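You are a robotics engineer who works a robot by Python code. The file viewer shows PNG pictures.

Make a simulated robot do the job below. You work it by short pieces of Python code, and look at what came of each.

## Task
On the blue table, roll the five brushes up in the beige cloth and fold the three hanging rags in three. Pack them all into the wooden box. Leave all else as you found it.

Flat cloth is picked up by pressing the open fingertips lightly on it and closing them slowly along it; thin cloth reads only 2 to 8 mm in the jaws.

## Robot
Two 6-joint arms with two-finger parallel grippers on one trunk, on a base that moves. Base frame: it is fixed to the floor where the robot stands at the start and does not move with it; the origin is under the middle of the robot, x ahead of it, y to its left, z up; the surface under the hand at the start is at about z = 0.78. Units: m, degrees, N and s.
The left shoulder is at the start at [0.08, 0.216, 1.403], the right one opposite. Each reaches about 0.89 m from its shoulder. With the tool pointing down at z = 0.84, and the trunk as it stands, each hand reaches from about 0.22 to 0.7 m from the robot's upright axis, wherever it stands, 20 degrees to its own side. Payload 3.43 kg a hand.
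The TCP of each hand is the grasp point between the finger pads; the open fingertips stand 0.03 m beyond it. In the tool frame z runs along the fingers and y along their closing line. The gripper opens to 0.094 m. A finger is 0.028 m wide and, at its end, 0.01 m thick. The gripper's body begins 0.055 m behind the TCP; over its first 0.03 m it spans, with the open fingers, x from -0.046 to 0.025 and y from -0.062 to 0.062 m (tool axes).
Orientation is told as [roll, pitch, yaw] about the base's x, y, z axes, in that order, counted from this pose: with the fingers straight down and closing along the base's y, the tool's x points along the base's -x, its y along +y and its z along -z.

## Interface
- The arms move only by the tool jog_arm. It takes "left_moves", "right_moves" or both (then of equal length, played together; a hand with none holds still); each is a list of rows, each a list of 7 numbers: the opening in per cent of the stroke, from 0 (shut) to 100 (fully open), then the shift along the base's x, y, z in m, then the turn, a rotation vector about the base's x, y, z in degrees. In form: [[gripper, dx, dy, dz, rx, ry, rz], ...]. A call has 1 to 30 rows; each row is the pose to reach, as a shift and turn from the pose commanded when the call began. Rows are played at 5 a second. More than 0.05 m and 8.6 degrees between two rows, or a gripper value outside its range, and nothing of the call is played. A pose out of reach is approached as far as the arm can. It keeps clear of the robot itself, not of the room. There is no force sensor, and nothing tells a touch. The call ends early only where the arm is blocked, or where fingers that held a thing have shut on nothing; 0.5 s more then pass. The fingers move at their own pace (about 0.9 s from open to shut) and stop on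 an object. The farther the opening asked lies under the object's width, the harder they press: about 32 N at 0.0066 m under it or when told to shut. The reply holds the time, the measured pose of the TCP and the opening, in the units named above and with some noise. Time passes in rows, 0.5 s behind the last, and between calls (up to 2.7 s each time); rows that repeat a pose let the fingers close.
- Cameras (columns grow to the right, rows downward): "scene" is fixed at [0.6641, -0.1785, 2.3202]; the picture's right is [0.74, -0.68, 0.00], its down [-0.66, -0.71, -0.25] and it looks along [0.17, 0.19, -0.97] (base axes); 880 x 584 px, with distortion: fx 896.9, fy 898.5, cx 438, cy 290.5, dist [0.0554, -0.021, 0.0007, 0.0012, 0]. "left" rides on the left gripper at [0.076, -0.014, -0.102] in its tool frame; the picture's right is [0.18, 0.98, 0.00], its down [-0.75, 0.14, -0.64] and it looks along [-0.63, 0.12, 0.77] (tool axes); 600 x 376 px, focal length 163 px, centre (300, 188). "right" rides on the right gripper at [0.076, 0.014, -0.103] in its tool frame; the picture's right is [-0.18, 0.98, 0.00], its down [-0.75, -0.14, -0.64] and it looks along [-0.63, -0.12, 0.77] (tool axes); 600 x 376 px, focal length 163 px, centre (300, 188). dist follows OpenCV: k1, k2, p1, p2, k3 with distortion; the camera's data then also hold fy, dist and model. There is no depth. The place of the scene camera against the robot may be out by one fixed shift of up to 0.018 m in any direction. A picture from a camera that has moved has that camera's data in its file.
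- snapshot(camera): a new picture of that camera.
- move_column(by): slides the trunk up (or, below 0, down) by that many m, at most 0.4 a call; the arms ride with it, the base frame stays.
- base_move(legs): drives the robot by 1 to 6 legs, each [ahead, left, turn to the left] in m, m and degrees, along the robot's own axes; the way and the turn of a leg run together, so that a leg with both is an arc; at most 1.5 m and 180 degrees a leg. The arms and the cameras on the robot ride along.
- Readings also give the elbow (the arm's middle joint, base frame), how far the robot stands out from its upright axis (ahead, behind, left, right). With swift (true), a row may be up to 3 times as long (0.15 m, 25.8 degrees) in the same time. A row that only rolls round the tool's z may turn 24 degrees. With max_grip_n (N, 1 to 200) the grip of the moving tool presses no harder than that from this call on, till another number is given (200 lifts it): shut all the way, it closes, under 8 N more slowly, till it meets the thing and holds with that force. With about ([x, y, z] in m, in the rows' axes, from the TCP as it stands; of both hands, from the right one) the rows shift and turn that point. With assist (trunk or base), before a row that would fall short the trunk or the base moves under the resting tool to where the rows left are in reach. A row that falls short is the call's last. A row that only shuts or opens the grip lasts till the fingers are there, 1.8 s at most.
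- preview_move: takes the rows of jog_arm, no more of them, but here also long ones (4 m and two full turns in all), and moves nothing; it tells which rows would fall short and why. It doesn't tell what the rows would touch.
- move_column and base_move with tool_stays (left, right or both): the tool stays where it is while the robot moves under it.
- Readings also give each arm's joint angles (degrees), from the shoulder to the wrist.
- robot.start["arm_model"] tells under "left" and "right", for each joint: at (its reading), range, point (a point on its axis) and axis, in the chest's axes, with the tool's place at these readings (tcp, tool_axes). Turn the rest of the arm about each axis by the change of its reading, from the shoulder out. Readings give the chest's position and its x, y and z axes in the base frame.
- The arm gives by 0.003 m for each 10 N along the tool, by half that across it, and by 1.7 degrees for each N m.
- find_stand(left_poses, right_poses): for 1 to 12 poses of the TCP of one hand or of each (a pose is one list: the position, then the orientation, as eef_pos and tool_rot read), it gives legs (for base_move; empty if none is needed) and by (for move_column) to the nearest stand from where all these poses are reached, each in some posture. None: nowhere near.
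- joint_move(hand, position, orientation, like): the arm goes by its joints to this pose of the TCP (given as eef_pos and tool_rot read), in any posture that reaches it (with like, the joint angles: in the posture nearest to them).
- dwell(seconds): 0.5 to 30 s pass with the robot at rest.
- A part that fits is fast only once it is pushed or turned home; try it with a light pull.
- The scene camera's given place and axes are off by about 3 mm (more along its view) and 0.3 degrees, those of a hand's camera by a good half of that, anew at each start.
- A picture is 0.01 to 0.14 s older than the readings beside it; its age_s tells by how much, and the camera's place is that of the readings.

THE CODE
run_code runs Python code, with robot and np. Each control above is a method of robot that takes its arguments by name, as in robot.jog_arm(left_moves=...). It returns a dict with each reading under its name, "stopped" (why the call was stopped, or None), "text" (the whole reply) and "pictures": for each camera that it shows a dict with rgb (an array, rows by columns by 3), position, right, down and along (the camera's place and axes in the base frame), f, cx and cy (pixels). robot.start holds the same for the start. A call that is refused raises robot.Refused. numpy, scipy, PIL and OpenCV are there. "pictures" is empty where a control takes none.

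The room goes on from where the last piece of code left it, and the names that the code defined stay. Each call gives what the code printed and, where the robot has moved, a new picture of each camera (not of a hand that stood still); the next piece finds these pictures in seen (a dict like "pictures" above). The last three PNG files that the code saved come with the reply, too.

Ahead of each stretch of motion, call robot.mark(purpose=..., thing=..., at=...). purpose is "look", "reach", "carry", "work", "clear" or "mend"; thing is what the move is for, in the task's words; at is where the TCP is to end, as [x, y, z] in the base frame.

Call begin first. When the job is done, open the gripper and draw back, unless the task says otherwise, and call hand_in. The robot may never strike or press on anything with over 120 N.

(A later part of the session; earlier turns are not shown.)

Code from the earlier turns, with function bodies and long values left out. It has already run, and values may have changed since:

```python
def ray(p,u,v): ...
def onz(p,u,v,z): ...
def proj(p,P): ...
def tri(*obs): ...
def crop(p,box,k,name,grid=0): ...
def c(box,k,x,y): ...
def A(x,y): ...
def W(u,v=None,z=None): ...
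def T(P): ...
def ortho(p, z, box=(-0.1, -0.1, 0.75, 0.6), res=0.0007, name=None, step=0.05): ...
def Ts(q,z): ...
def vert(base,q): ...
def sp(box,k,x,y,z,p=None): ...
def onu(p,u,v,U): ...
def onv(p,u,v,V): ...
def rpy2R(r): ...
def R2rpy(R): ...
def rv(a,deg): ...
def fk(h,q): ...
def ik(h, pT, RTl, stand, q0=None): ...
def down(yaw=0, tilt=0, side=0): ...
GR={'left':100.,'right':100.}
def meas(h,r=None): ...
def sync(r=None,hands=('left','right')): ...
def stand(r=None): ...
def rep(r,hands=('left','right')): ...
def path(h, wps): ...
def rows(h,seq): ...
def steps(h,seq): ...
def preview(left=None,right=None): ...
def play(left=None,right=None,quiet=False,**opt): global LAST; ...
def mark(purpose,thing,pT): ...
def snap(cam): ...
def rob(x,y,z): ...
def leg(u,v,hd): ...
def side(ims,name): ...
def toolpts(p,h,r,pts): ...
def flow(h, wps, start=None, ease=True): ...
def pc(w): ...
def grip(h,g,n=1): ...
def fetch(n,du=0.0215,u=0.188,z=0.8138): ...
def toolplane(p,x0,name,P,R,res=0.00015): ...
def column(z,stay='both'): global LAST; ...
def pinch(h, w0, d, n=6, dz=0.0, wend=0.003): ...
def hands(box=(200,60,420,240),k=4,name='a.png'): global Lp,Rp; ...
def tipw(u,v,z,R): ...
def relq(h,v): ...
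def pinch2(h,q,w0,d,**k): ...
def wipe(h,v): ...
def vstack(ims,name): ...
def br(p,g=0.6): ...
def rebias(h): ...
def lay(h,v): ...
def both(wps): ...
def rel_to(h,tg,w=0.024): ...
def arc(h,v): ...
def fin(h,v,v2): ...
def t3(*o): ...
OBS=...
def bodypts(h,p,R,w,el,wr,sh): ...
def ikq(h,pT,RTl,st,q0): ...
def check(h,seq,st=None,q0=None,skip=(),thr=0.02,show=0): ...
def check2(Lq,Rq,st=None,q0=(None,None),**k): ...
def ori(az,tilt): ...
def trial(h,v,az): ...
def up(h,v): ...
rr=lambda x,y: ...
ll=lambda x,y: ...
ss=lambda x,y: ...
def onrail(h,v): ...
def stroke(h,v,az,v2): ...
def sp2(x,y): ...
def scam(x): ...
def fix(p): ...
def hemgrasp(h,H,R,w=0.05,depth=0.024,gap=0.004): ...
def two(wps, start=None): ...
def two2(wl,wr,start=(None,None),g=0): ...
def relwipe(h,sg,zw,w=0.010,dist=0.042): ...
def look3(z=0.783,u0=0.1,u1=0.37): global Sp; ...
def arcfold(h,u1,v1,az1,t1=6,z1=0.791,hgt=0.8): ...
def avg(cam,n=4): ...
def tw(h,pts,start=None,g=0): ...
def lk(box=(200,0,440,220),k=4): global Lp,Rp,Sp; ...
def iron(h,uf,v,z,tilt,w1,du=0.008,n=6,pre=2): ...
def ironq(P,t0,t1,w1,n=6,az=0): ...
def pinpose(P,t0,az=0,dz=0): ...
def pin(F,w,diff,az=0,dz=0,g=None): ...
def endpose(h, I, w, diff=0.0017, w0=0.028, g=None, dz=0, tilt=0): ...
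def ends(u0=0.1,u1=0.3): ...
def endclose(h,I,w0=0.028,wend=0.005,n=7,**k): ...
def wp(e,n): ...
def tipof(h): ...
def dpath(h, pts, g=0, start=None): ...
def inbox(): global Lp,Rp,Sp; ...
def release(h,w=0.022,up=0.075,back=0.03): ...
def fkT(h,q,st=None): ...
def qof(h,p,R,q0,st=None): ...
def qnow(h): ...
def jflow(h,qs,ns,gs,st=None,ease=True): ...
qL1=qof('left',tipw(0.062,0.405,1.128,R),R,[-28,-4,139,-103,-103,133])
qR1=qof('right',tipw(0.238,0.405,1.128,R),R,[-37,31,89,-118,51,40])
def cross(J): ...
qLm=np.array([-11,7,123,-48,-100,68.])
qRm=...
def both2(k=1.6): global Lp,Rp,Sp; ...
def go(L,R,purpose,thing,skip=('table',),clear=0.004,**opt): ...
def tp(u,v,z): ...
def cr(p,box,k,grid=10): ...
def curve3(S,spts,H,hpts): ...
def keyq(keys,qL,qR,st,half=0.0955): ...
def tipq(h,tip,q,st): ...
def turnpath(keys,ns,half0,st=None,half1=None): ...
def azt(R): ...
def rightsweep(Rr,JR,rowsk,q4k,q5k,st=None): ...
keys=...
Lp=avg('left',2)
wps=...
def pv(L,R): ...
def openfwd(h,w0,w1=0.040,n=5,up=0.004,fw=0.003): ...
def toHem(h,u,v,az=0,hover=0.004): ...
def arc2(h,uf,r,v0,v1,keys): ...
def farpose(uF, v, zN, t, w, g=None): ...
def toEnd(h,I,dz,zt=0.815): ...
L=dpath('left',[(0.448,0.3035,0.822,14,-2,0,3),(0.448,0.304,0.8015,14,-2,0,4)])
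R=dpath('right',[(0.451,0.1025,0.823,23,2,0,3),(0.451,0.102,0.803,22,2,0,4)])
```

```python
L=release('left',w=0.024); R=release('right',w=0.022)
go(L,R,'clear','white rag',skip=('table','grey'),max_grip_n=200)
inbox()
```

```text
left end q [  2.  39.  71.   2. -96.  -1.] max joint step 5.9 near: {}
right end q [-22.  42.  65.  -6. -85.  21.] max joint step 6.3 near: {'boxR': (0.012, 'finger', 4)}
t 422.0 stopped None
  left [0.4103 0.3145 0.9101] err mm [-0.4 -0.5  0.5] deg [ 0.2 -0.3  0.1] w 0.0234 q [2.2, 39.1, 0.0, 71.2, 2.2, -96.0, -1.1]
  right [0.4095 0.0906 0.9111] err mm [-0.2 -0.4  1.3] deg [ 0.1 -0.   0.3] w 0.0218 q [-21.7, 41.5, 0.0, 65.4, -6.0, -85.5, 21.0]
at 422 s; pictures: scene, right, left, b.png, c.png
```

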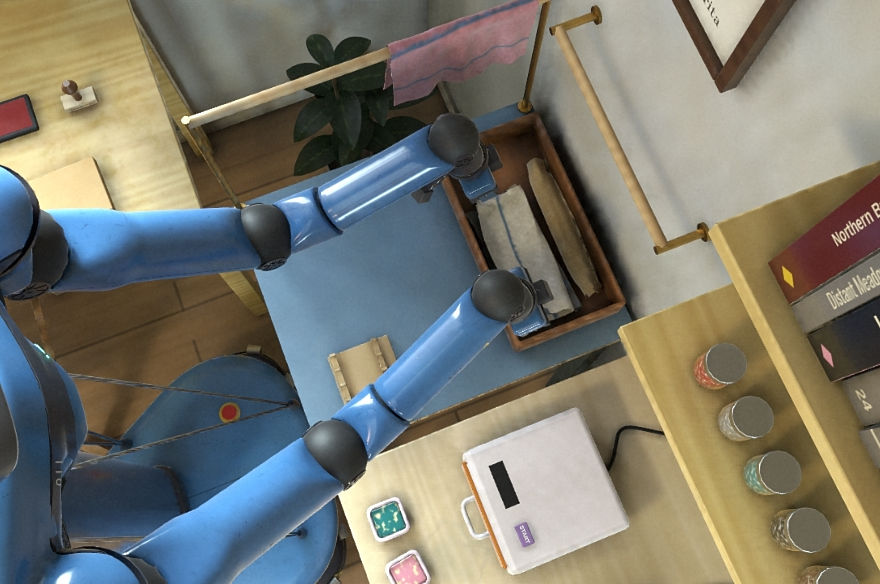

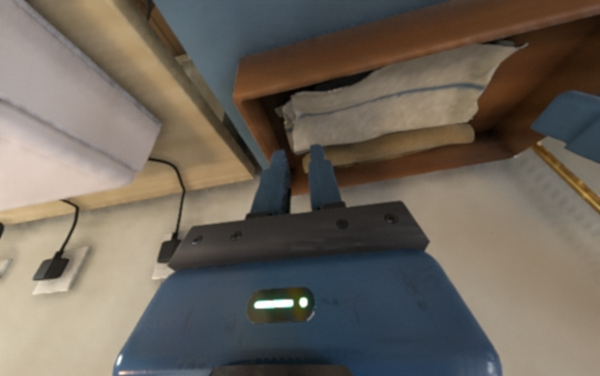

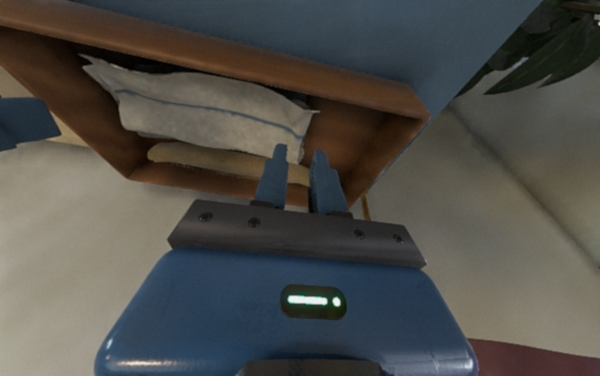

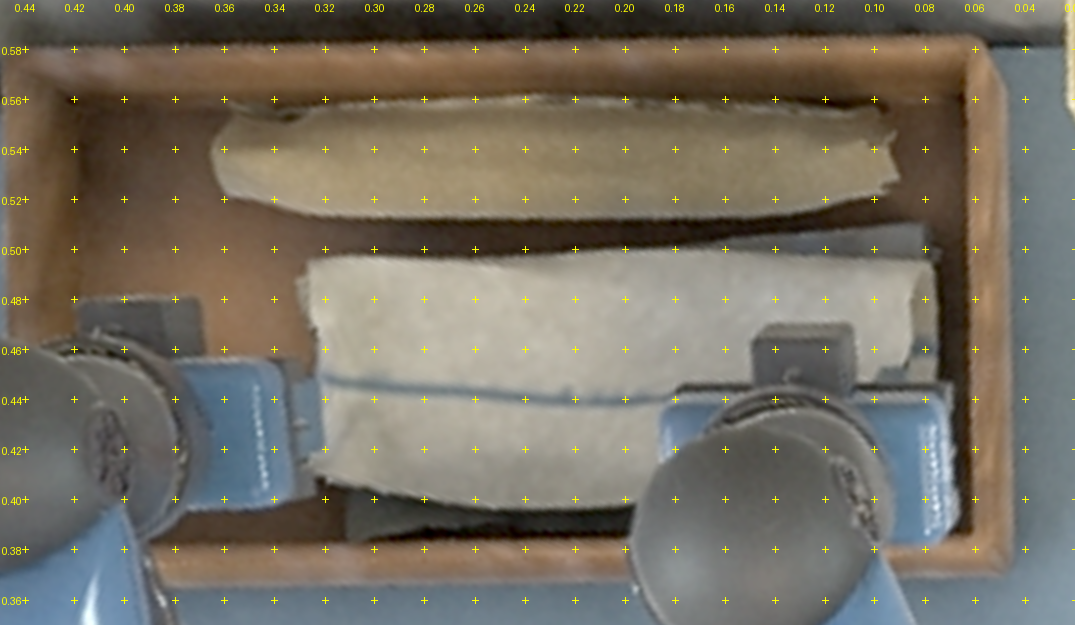

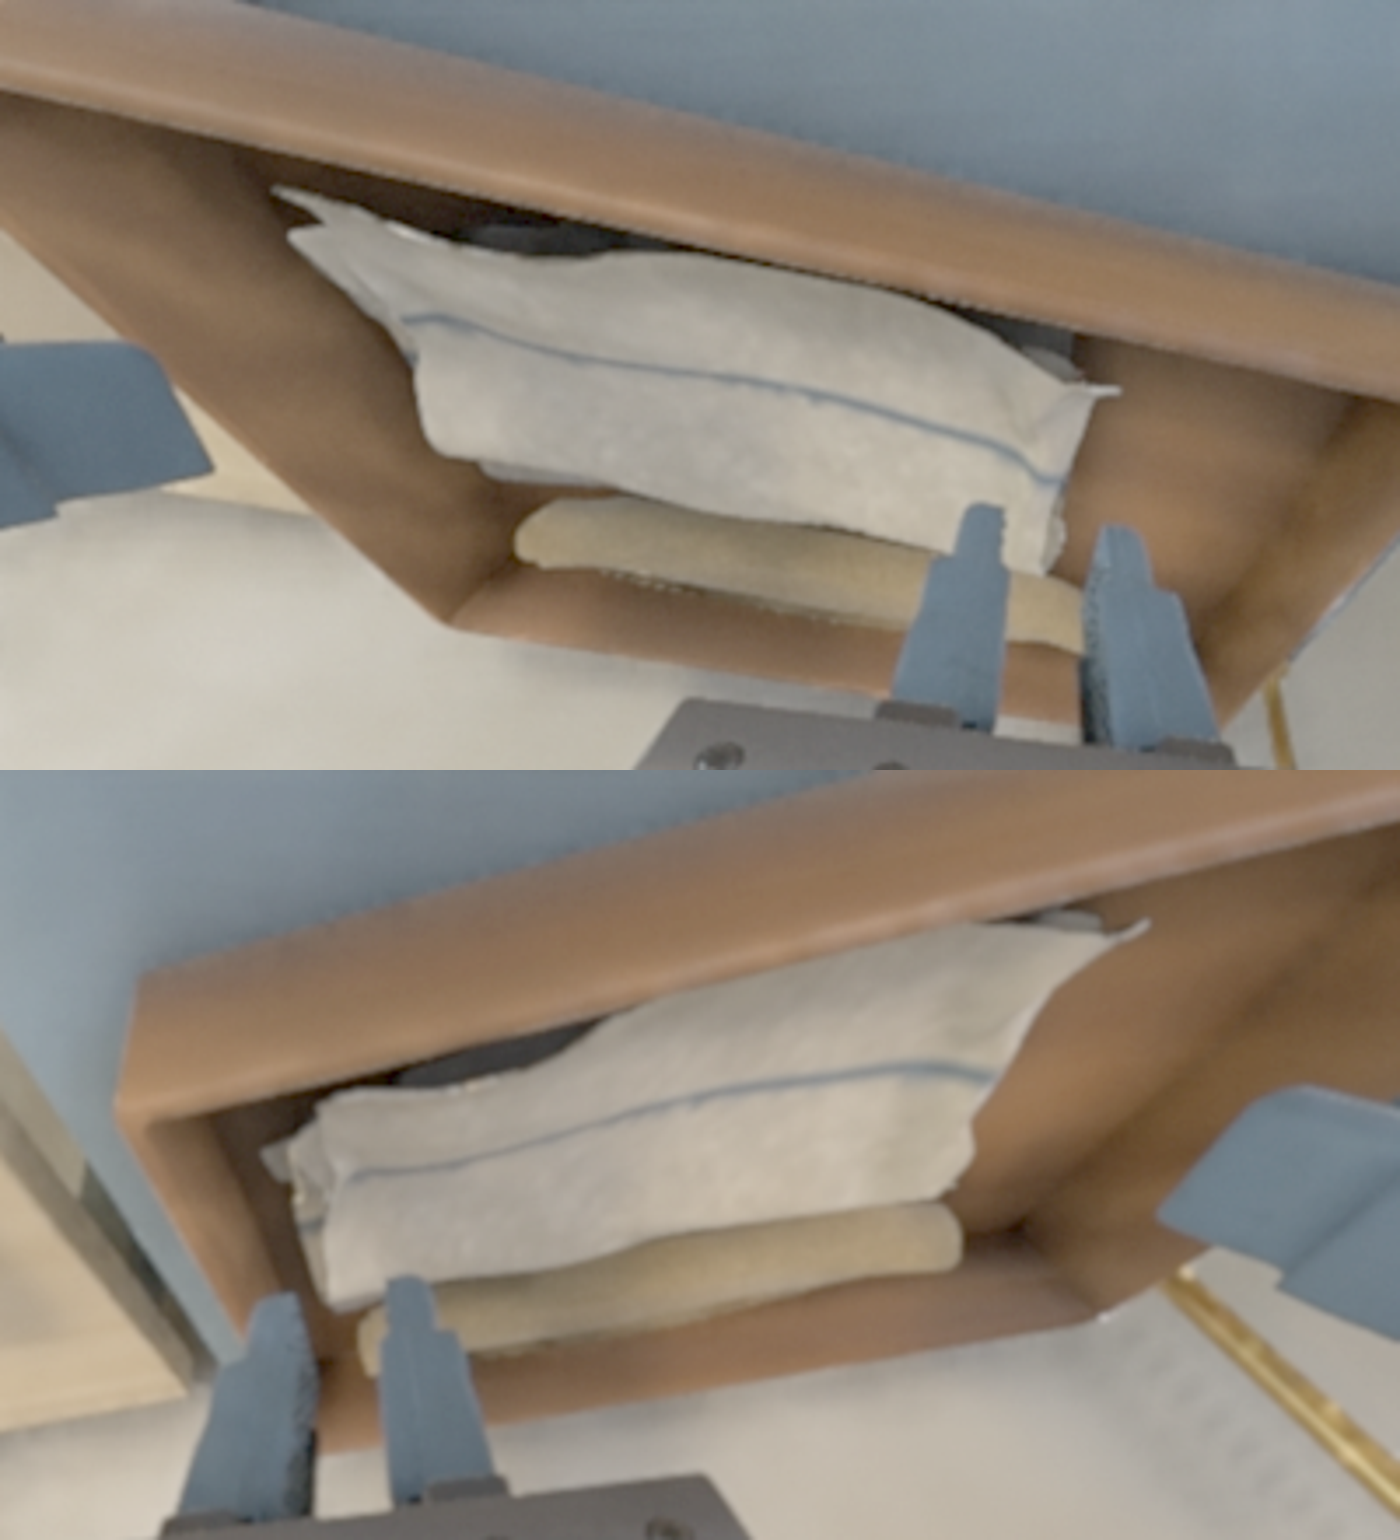

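```python
OBS['grey']=((0.385,0.075,0.786),(0.51,0.33,0.815))
print('keys',keys); print('wps',wps)
print(qL1,qR1,qLm,qRm)
```

```text
keys [(0.187, 0.245, 1.19, 72, 55, 88, 60, 117, None), (0.277, 0.175, 1.195, 48, 32, 74, 28, 88, [-20, 25, 125, -20, -50, -80]), (0.326, 0.228, 1.172, 20, 12, 64, 9, 70, None), (0.335, 0.286, 1.125, 0, 0, 60, 0, 60, None)]
wps [(0.335, 0.291, 0.099, 1.085, 57, 0, 2), (0.324, 0.295, 0.099, 1.042, 51, 0, 2), (0.292, 0.295, 0.099, 1.016, 45, 0, 2), (0.21, 0.295, 0.099, 0.937, 31, 0, 5), (0.118, 0.295, 0.099, 0.855, 17, 0, 6)]
[ -28.9232   -3.6728  139.2693 -103.9164 -103.2644  132.7652] [ -36.9418   30.4543   90.2397 -118.4735   51.2406   40.9204] [ -11.    7.  123.  -48. -100.   68.] [-21.   28.   95.  -52.  -30.5  28. ]
at 422 s; pictures: none, as the robot has not moved
```

```python
Sp=avg('scene',4)
cr(br(Sp),(370,0,560,120),8).save('a.png')
print(stand())
for px in [(388,44),(540,-2),(388,52),(386,88),(396,105),(392,72)]:
    print(px,'z1.149',T(onz(Sp,*px,1.149)).round(3),'v.458',onv(Sp,*px,0.458).round(3),'v.476',onv(Sp,*px,0.476).round(3))
# rail
for px in [(200,120),(250,100),(300,80),(380,53)]:
    print(px,T(onz(Sp,*px,1.141)).round(4))
print(qnow('left').round(0),qnow('right').round(0))
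for az in (60,70,80):
  for u in (0.335,0.25,0.15,0.06):
    R_=ori(az,90); p=tipw(u,0.498,1.1028,R_)
    q=qof('left',p,R_,qL1); print(az,u,q.round(0))
```

```text
(np.float64(-0.2885557279463246), np.float64(0.08607648848185377), np.float64(-0.21307406165874454), np.float64(1.2915))
(388, 44) z1.149 [0.317 0.475 1.149] v.458 [0.313 0.458 1.18 ] v.476 [0.318 0.476 1.148]
(540, -2) z1.149 [0.55  0.465 1.149] v.458 [0.545 0.458 1.161] v.476 [0.557 0.476 1.129]
(388, 52) z1.149 [0.313 0.463 1.149] v.458 [0.311 0.458 1.159] v.476 [0.316 0.476 1.126]
(386, 88) z1.149 [0.291 0.411 1.149] v.458 [0.303 0.458 1.057] v.476 [0.307 0.476 1.022]
(396, 105) z1.149 [0.295 0.382 1.149] v.458 [0.316 0.458 0.99 ] v.476 [0.321 0.476 0.953]
(392, 72) z1.149 [0.307 0.432 1.149] v.458 [0.315 0.458 1.099] v.476 [0.319 0.476 1.065]
(200, 120) [0.0292 0.4627 1.141 ]
(250, 100) [0.1046 0.467  1.141 ]
(300, 80) [0.1811 0.4713 1.141 ]
(380, 53) [0.3028 0.4704 1.141 ]
[  2.  39.  71.   2. -96.  -1.] [-22.  42.  65.  -6. -85.  21.]
60 0.335 [ -1.  17. 107. -73. -66. 142.]
60 0.25 [ -1.   5. 123. -71. -68. 138.]
60 0.15 [ -1. -10. 140. -71. -69. 137.]
ik miss left [0.045 0.472 1.103] 0.0184 [ -4. -26. 147. -80. -68. 148.]
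60 0.06 [ -4. -26. 147. -80. -68. 148.]
70 0.335 [ -3.  22.  99. -81. -75. 148.]
70 0.25 [ -3.  10. 116. -80. -77. 142.]
70 0.15 [ -5.  -4. 134. -80. -79. 139.]
70 0.06 [ -7. -19. 147. -82. -80. 141.]
80 0.335 [ -4.  28.  89. -87. -85. 153.]
80 0.25 [ -5.  16. 108. -87. -86. 145.]
80 0.15 [ -6.   2. 127. -88. -87. 141.]
80 0.06 [ -8. -12. 141. -89. -89. 140.]
at 422 s; pictures: a.png
```

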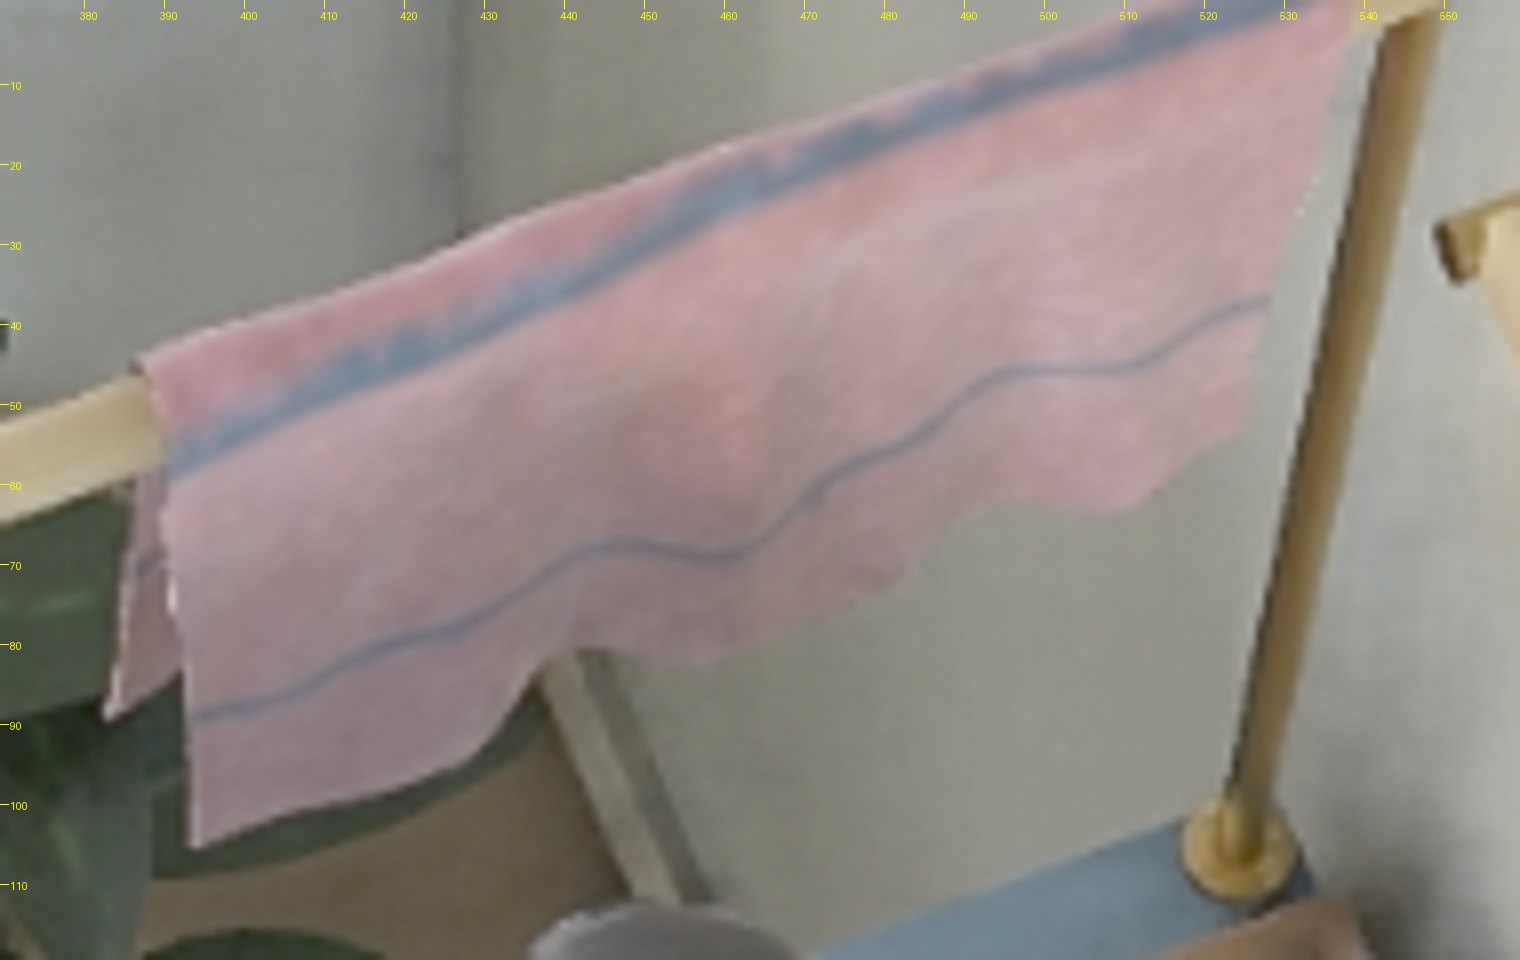

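```python
def info(h,q):
    p,R=fkT(h,np.array(q,float)); st=stand(); Rc=rv([0,0,1],st[2]); pts=[Rc@x+[st[0],st[1],st[3]] for x in fk(h,np.array(q,float))[2]]
    print(h,np.round(q),'tip',(p+0.03*R[:,2]).round(3),azt(R),'el',pts[2].round(2),'wr',pts[4].round(2))
info('right',qRm); info('right',qR1); info('left',qL1); info('left',qLm); info('left',qnow('left')); info('right',qnow('right'))
R9=ori(80,90)
qLp=qof('left',tipw(0.322,0.405,1.128,R9),R9,[-20,30,95,-90,-90,145]); info('left',qLp)
for q in ([-32,24,100,-25,-70,25],[-36,24,100,-35,-55,28],[-40,26,98,-45,-40,28]): info('right',q)
```

```text
right [-21.  28.  95. -52. -30.  28.] tip [0.477 0.03  1.18 ] (-3, 102, -71) el [-0.02 -0.06  0.99] wr [0.25 0.04 1.13]
right [ -37.   30.   90. -118.   51.   41.] tip [0.238 0.405 1.129] (80, 90, 0) el [-0.04 -0.    1.  ] wr [0.2  0.17 1.13]
left [ -29.   -4.  139. -104. -103.  133.] tip [0.062 0.405 1.129] (80, 90, 0) el [-0.2   0.29  0.93] wr [0.02 0.17 1.13]
left [ -11.    7.  123.  -48. -100.   68.] tip [0.234 0.389 0.967] (57, 52, -47) el [-0.13  0.29  0.94] wr [0.13 0.23 1.11]
left [  2.  39.  71.   2. -96.  -1.] tip [0.418 0.314 0.881] (-8, 14, -14) el [0.05 0.31 1.04] wr [0.36 0.32 1.11]
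right [-22.  42.  65.  -6. -85.  21.] tip [0.421 0.092 0.882] (5, 22, -22) el [ 0.04 -0.03  1.05] wr [0.33 0.08 1.1 ]
left [-14.  30.  91. -92. -94. 149.] tip [0.322 0.405 1.128] (80, 90, 0) el [-0.    0.25  1.  ] wr [0.28 0.17 1.13]
right [-32  24 100 -25 -70  25] tip [0.387 0.13  1.002] (4, 59, -59) el [-0.06 -0.03  0.98] wr [0.19 0.12 1.12]
right [-36  24 100 -35 -55  28] tip [0.394 0.169 1.067] (7, 76, -76) el [-0.06 -0.02  0.98] wr [0.17 0.14 1.12]
right [-40  26  98 -45 -40  28] tip [0.385 0.226 1.141] (13, 93, -82) el [-0.06 -0.01  0.98] wr [0.16 0.17 1.13]
at 422 s; pictures: none, as the robot has not moved
```

```python
qLp=qof('left',tipw(0.325,0.425,1.126,R9),R9,qLp); info('left',qLp)
qWait=np.array([-19,22,103,-50,-48,28.]); info('right',qWait)
qa=np.array([-6,27,92,-42,-97,62.]); info('left',qa)
L,JL=jflow('left',[qnow('left'),qa,qLp],[12,14],[GR['left'],80,100])
qb=np.array([-17,27,92,-24,-72,24.]); info('right',qb)
R,JR=jflow('right',[qnow('right'),qb,qWait],[12,14],[GR['right'],60,100])
print(steps('left',L),steps('right',R))
check2(L,R,skip=('table',),show=4); print(pv(L,R))
```

```text
left [-12.  30.  91. -91. -92. 149.] tip [0.325 0.425 1.126] (80, 90, 0) el [-0.    0.26  1.  ] wr [0.28 0.19 1.13]
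right [-19.  22. 103. -50. -48.  28.] tip [ 0.444 -0.049  1.12 ] (-16, 90, -79) el [-0.05 -0.08  0.97] wr [0.22 0.02 1.12]
left [ -6.  27.  92. -42. -97.  62.] tip [0.358 0.397 0.942] (63, 45, -45) el [-0.01  0.28  0.99] wr [0.28 0.25 1.11]
right [-17.  27.  92. -24. -72.  24.] tip [ 0.444 -0.028  0.964] (-12, 52, -52) el [-0.02 -0.07  0.99] wr [0.26 0.01 1.11]
(np.float64(0.014637838231221834), np.float64(8.837760709447279)) (np.float64(0.013572883536058808), np.float64(3.3182074900776657))
    1 [  2.  38.  72.   0. -96.   2.] el [0.05 0.31 1.03] wr [0.36 0.32 1.11]
    5 [ -1.  33.  81. -13. -97.  20.] el [0.02 0.3  1.01] wr [0.33 0.29 1.11]
    9 [ -4.  28.  89. -30. -97.  44.] el [-0.    0.29  0.99] wr [0.29 0.26 1.11]
    13 [ -7.  27.  92. -46. -97.  68.] el [-0.01  0.28  0.99] wr [0.28 0.24 1.11]
    17 [ -9.  28.  92. -62. -96.  97.] el [-0.01  0.27  0.99] wr [0.28 0.22 1.11]
    21 [-11.  29.  91. -79. -94. 125.] el [-0.01  0.26  0.99] wr [0.28 0.21 1.12]
    25 [-12.  30.  91. -90. -92. 146.] el [-0.    0.26  0.99] wr [0.28 0.19 1.12]
    26 [-12.  30.  91. -91. -92. 149.] el [-0.    0.26  1.  ] wr [0.28 0.19 1.13]
left end q [-12.  30.  91. -91. -92. 149.] max joint step 7.5 near: {'pink': (0.008, 'finger', 20)}
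    1 [-21.  41.  66.  -7. -85.  21.] el [ 0.04 -0.03  1.04] wr [0.33 0.08 1.1 ]
    5 [-19.  35.  76. -12. -81.  22.] el [ 0.02 -0.05  1.02] wr [0.31 0.05 1.1 ]
    9 [-18.  30.  87. -19. -76.  23.] el [-0.01 -0.07  1.  ] wr [0.28 0.02 1.1 ]
    13 [-17.  26.  93. -26. -71.  24.] el [-0.02 -0.07  0.98] wr [0.26 0.01 1.11]
    17 [-17.  24.  98. -34. -63.  26.] el [-0.03 -0.08  0.98] wr [0.24 0.01 1.11]
    21 [-18.  23. 101. -43. -55.  27.] el [-0.04 -0.08  0.97] wr [0.23 0.01 1.12]
    25 [-19.  22. 103. -49. -49.  28.] el [-0.05 -0.08  0.97] wr [0.22 0.01 1.12]
    26 [-19.  22. 103. -50. -48.  28.] el [-0.05 -0.08  0.97] wr [0.22 0.02 1.12]
right end q [-19.  22. 103. -50. -48.  28.] max joint step 2.7 near: {}
arms apart min 0.098 row 26
every row is in reach
at 422 s; pictures: scene
```

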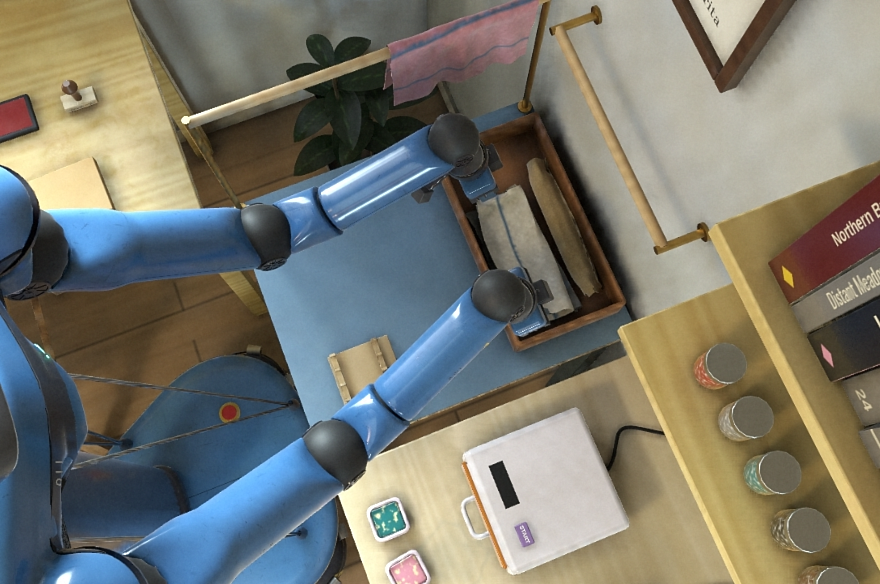

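```python
qLp=qof('left',tipw(0.324,0.418,1.126,R9),R9,qLp)
qWait=np.array([-25,18,108,-46,-52,28.]); info('right',qWait)
qa=np.array([-9,26,93,-42,-98,62.]); info('left',qa)
L,JL=jflow('left',[qnow('left'),qa,qLp],[13,15],[GR['left'],80,100])
qb=np.array([-21,25,95,-22,-74,24.]); info('right',qb)
R,JR=jflow('right',[qnow('right'),qb,qWait],[13,15],[GR['right'],60,100])
print(steps('left',L),steps('right',R))
check2(L,R,skip=('table',))
go(L,R,'reach','pink rag',clear=0.012,max_grip_n=200)
both2()
```

```text
right [-25.  18. 108. -46. -52.  28.] tip [0.408 0.008 1.096] (-10, 85, -81) el [-0.08 -0.07  0.96] wr [0.18 0.05 1.12]
left [ -9.  26.  93. -42. -98.  62.] tip [0.353 0.368 0.937] (61, 45, -44) el [-0.02  0.27  0.98] wr [0.27 0.22 1.1 ]
right [-21.  25.  95. -22. -74.  24.] tip [0.42  0.018 0.957] (-7, 51, -51) el [-0.04 -0.06  0.98] wr [0.24 0.04 1.11]
(np.float64(0.014218939326040844), np.float64(8.410192249386967)) (np.float64(0.010246152353908874), np.float64(2.872595839197582))
left end q [-13.  30.  91. -92. -93. 149.] max joint step 7.0 near: {}
right end q [-25.  18. 108. -46. -52.  28.] max joint step 2.8 near: {}
arms apart min 0.048 row 28
left end q [-13.  30.  91. -92. -93. 149.] max joint step 7.0 near: {}
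right end q [-25.  18. 108. -46. -52.  28.] max joint step 2.8 near: {}
t 427.9 stopped None
  left [0.3188 0.3878 1.1271] err mm [ 0.  -0.6  1.1] deg [-0.6 -0.1 -0.2] w 0.0917 q [-13.0, 30.0, 0.0, 91.3, -91.1, -92.9, 148.9]
  right [0.3787 0.0133 1.0993] err mm [ 0.5 -0.3  0.6] deg [-0.  -0.2 -0. ] w 0.0917 q [-25.0, 18.0, 0.0, 108.0, -46.2, -52.0, 28.1]
at 428 s; pictures: scene, right, left, a.png
```

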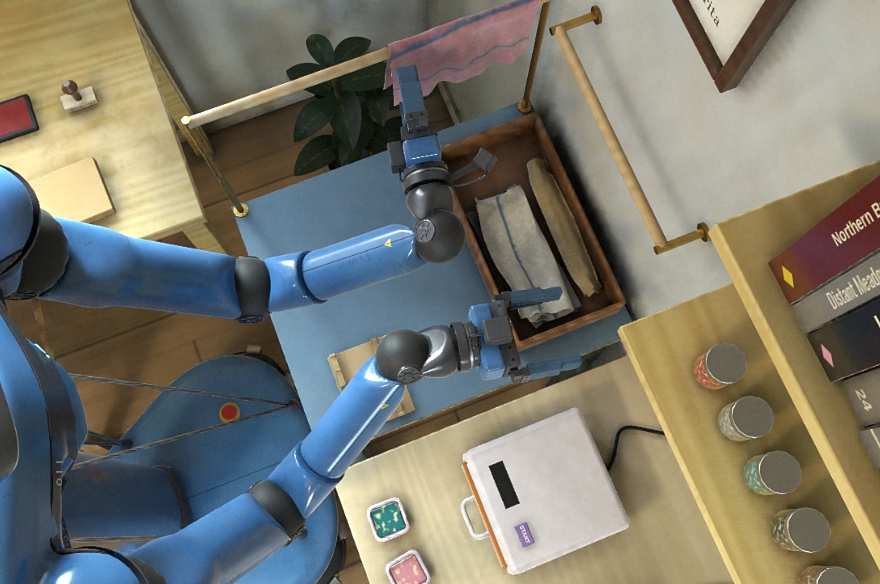

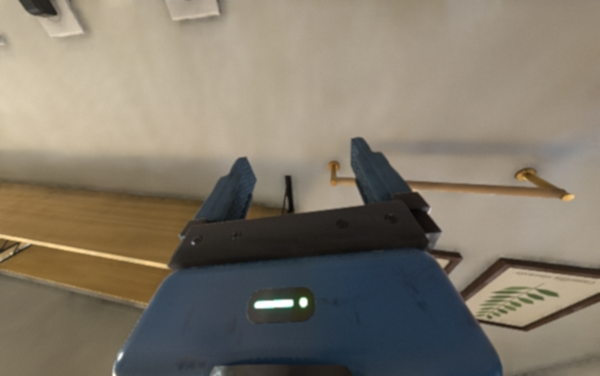

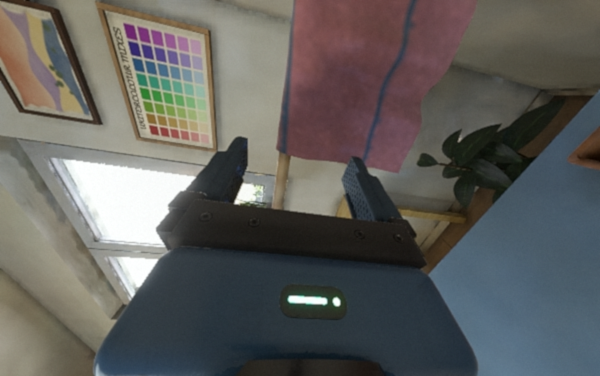

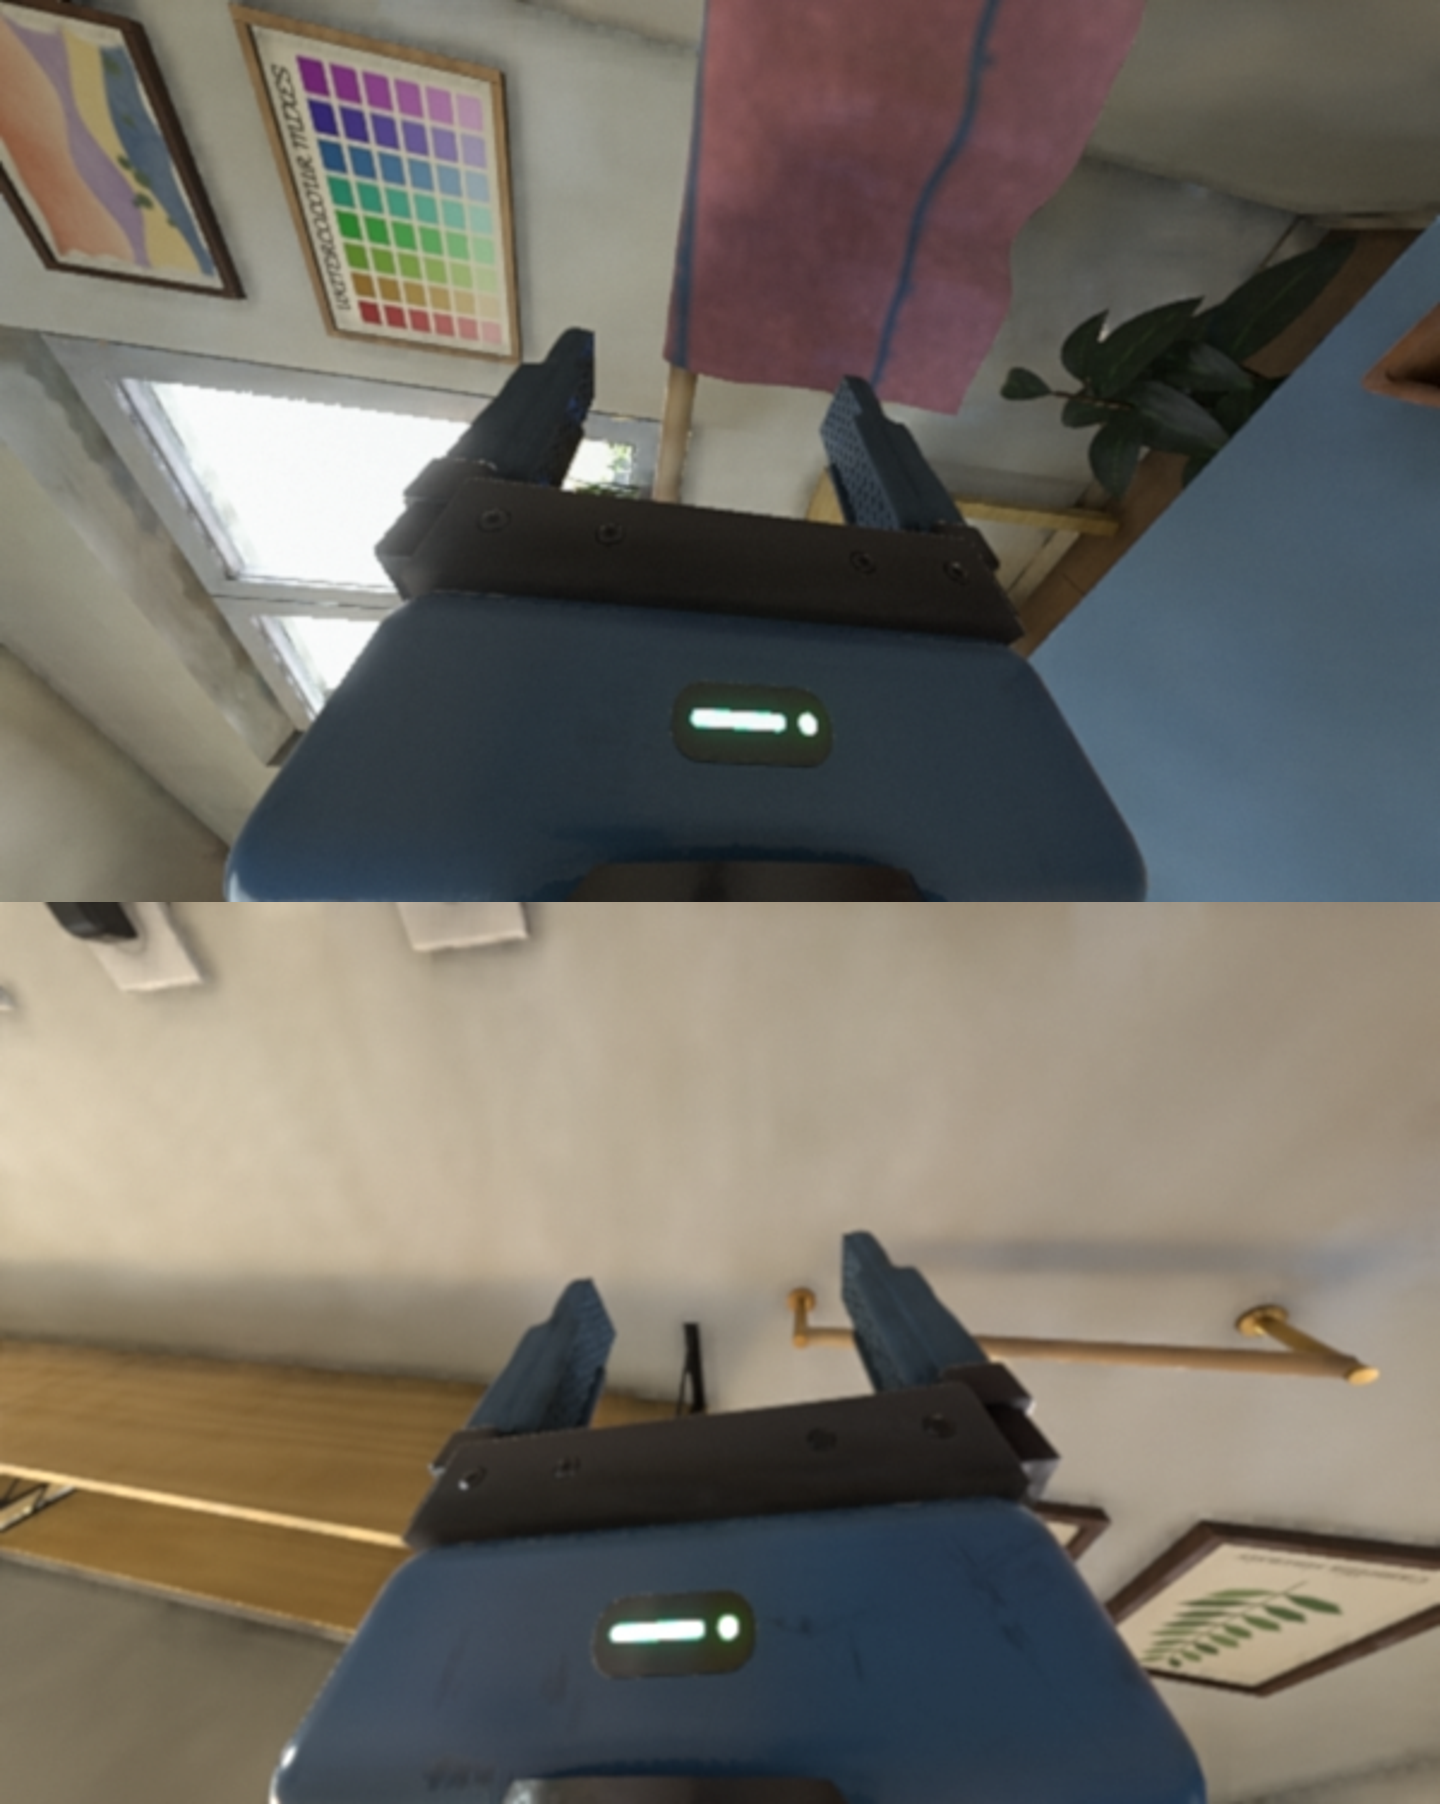

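```python
cr(br(Lp),(250,120,420,220),9).save('a.png')
for nm,px,V in (('top edge',(277.3,149),0.467),('stripe edge',(284,153),0.459),('hem corner',(398.7,172),0.457),('rail top',(277.5,165),0.467),('rail bottom',(289,165),0.467),('rail top',(274,195),0.467),('rail bottom',(284,195),0.467)):
    print(nm,onv(Lp,*px,V).round(4))
print(t3((Lp,398.7,172),(Sp,393.5,105)))
```

```text
top edge [0.3157 0.467  1.1522]
stripe edge [0.3148 0.459  1.1437]
hem corner [0.3155 0.457  0.9978]
rail top [0.2954 0.467  1.1496]
rail bottom [0.2978 0.467  1.1354]
rail top [0.2502 0.467  1.1493]
rail bottom [0.2523 0.467  1.1356]
(array([0.3131, 0.4586, 0.995 ]), [0.0019, 0.0019])
at 428 s; pictures: a.png
```

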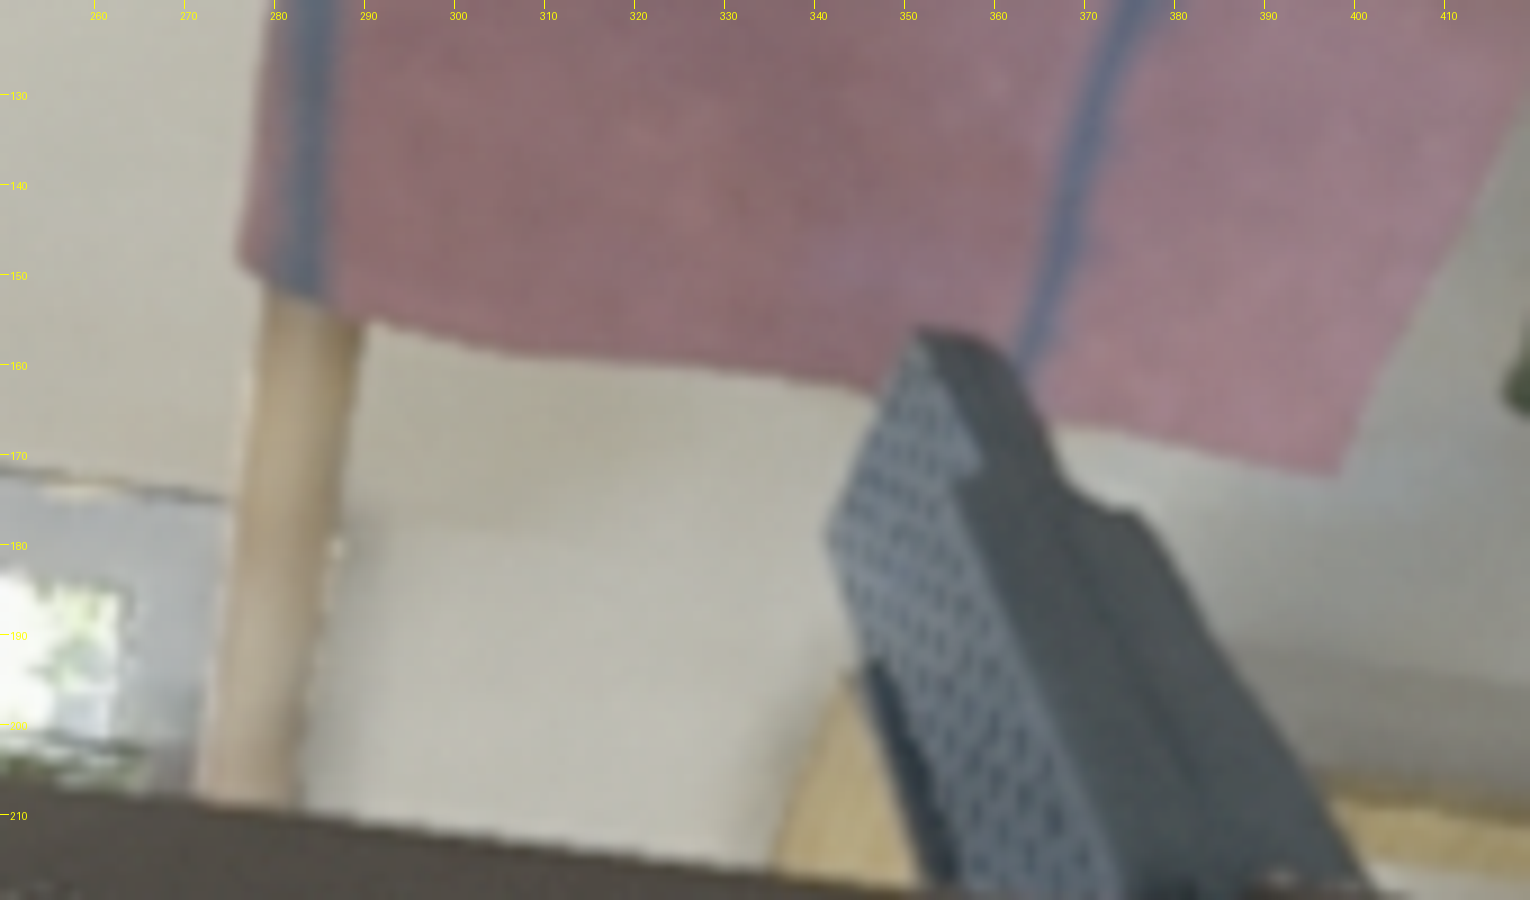

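```python
L=flow('left',[(tipw(0.333,0.468,1.119,R9),R9,100,3),(tipw(0.340,0.497,1.111,R9),R9,100,3),(tipw(0.340,0.498,1.1025,R9),R9,100,3)])
go(L,None,'reach','pink rag',skip=('table','pink','rail'))
Lp=avg('left',2); Sp=avg('scene',2)
side([cr(br(Lp),(200,60,440,220),4),cr(br(Sp),(340,0,560,160),4)],'a.png')
```

```text
left end q [ -4.  29.  88. -87. -85. 153.] max joint step 2.3 near: {}
t 430.1 stopped None
  left [0.3347 0.4675 1.1052] err mm [-0.1 -1.   2.7] deg [-0.4 -0.1 -0.2] w 0.0924 q [-3.8, 29.1, 0.0, 88.3, -86.7, -84.7, 152.6]
at 430 s; pictures: scene, left, a.png
```

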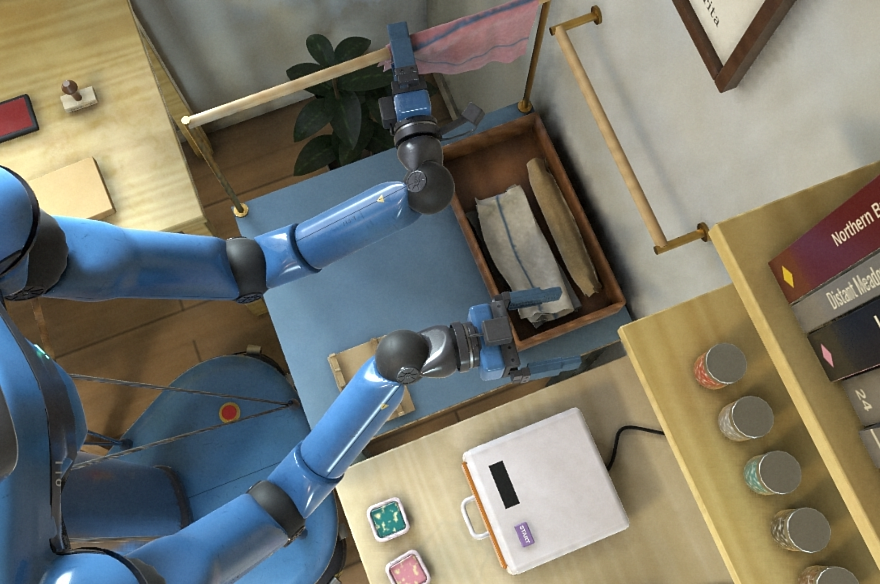

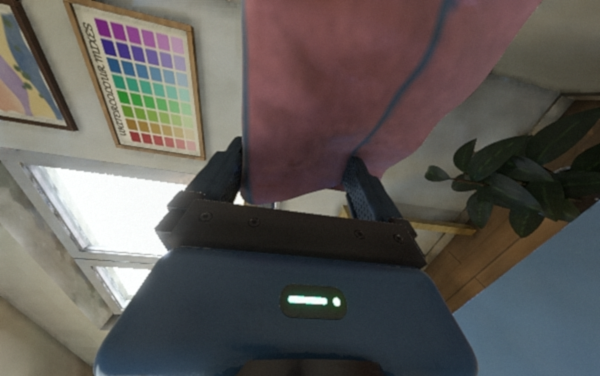

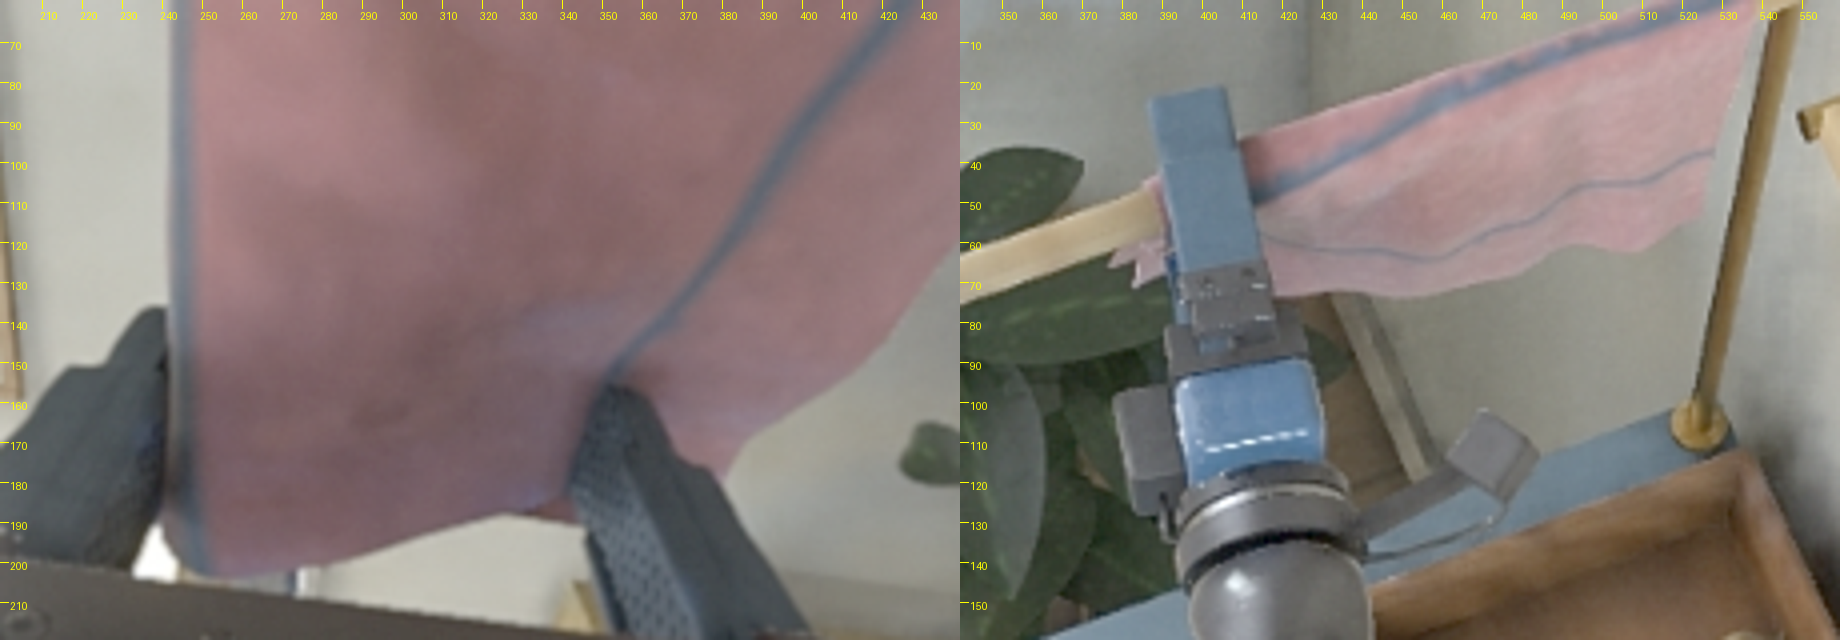

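```python
L=flow('left',[(tipw(0.25,0.498,1.1027,R9),R9,100,8)])
go(L,None,'work','pink rag',skip=('table','pink','rail'))
Lp=avg('left',2); Sp=avg('scene',2)
side([cr(br(Lp),(200,60,440,220),4),cr(br(Sp),(300,0,540,160),4)],'a.png')
```

```text
left end q [ -4.  16. 108. -87. -86. 145.] max joint step 3.4 near: {}
t 432.3 stopped None
  left [0.2453 0.4673 1.1052] err mm [ 0.5 -1.1  2.5] deg [-0.3 -0.  -0. ] w 0.0924 q [-4.6, 16.4, 0.0, 108.6, -86.7, -86.0, 144.9]
at 433 s; pictures: scene, left, a.png
```

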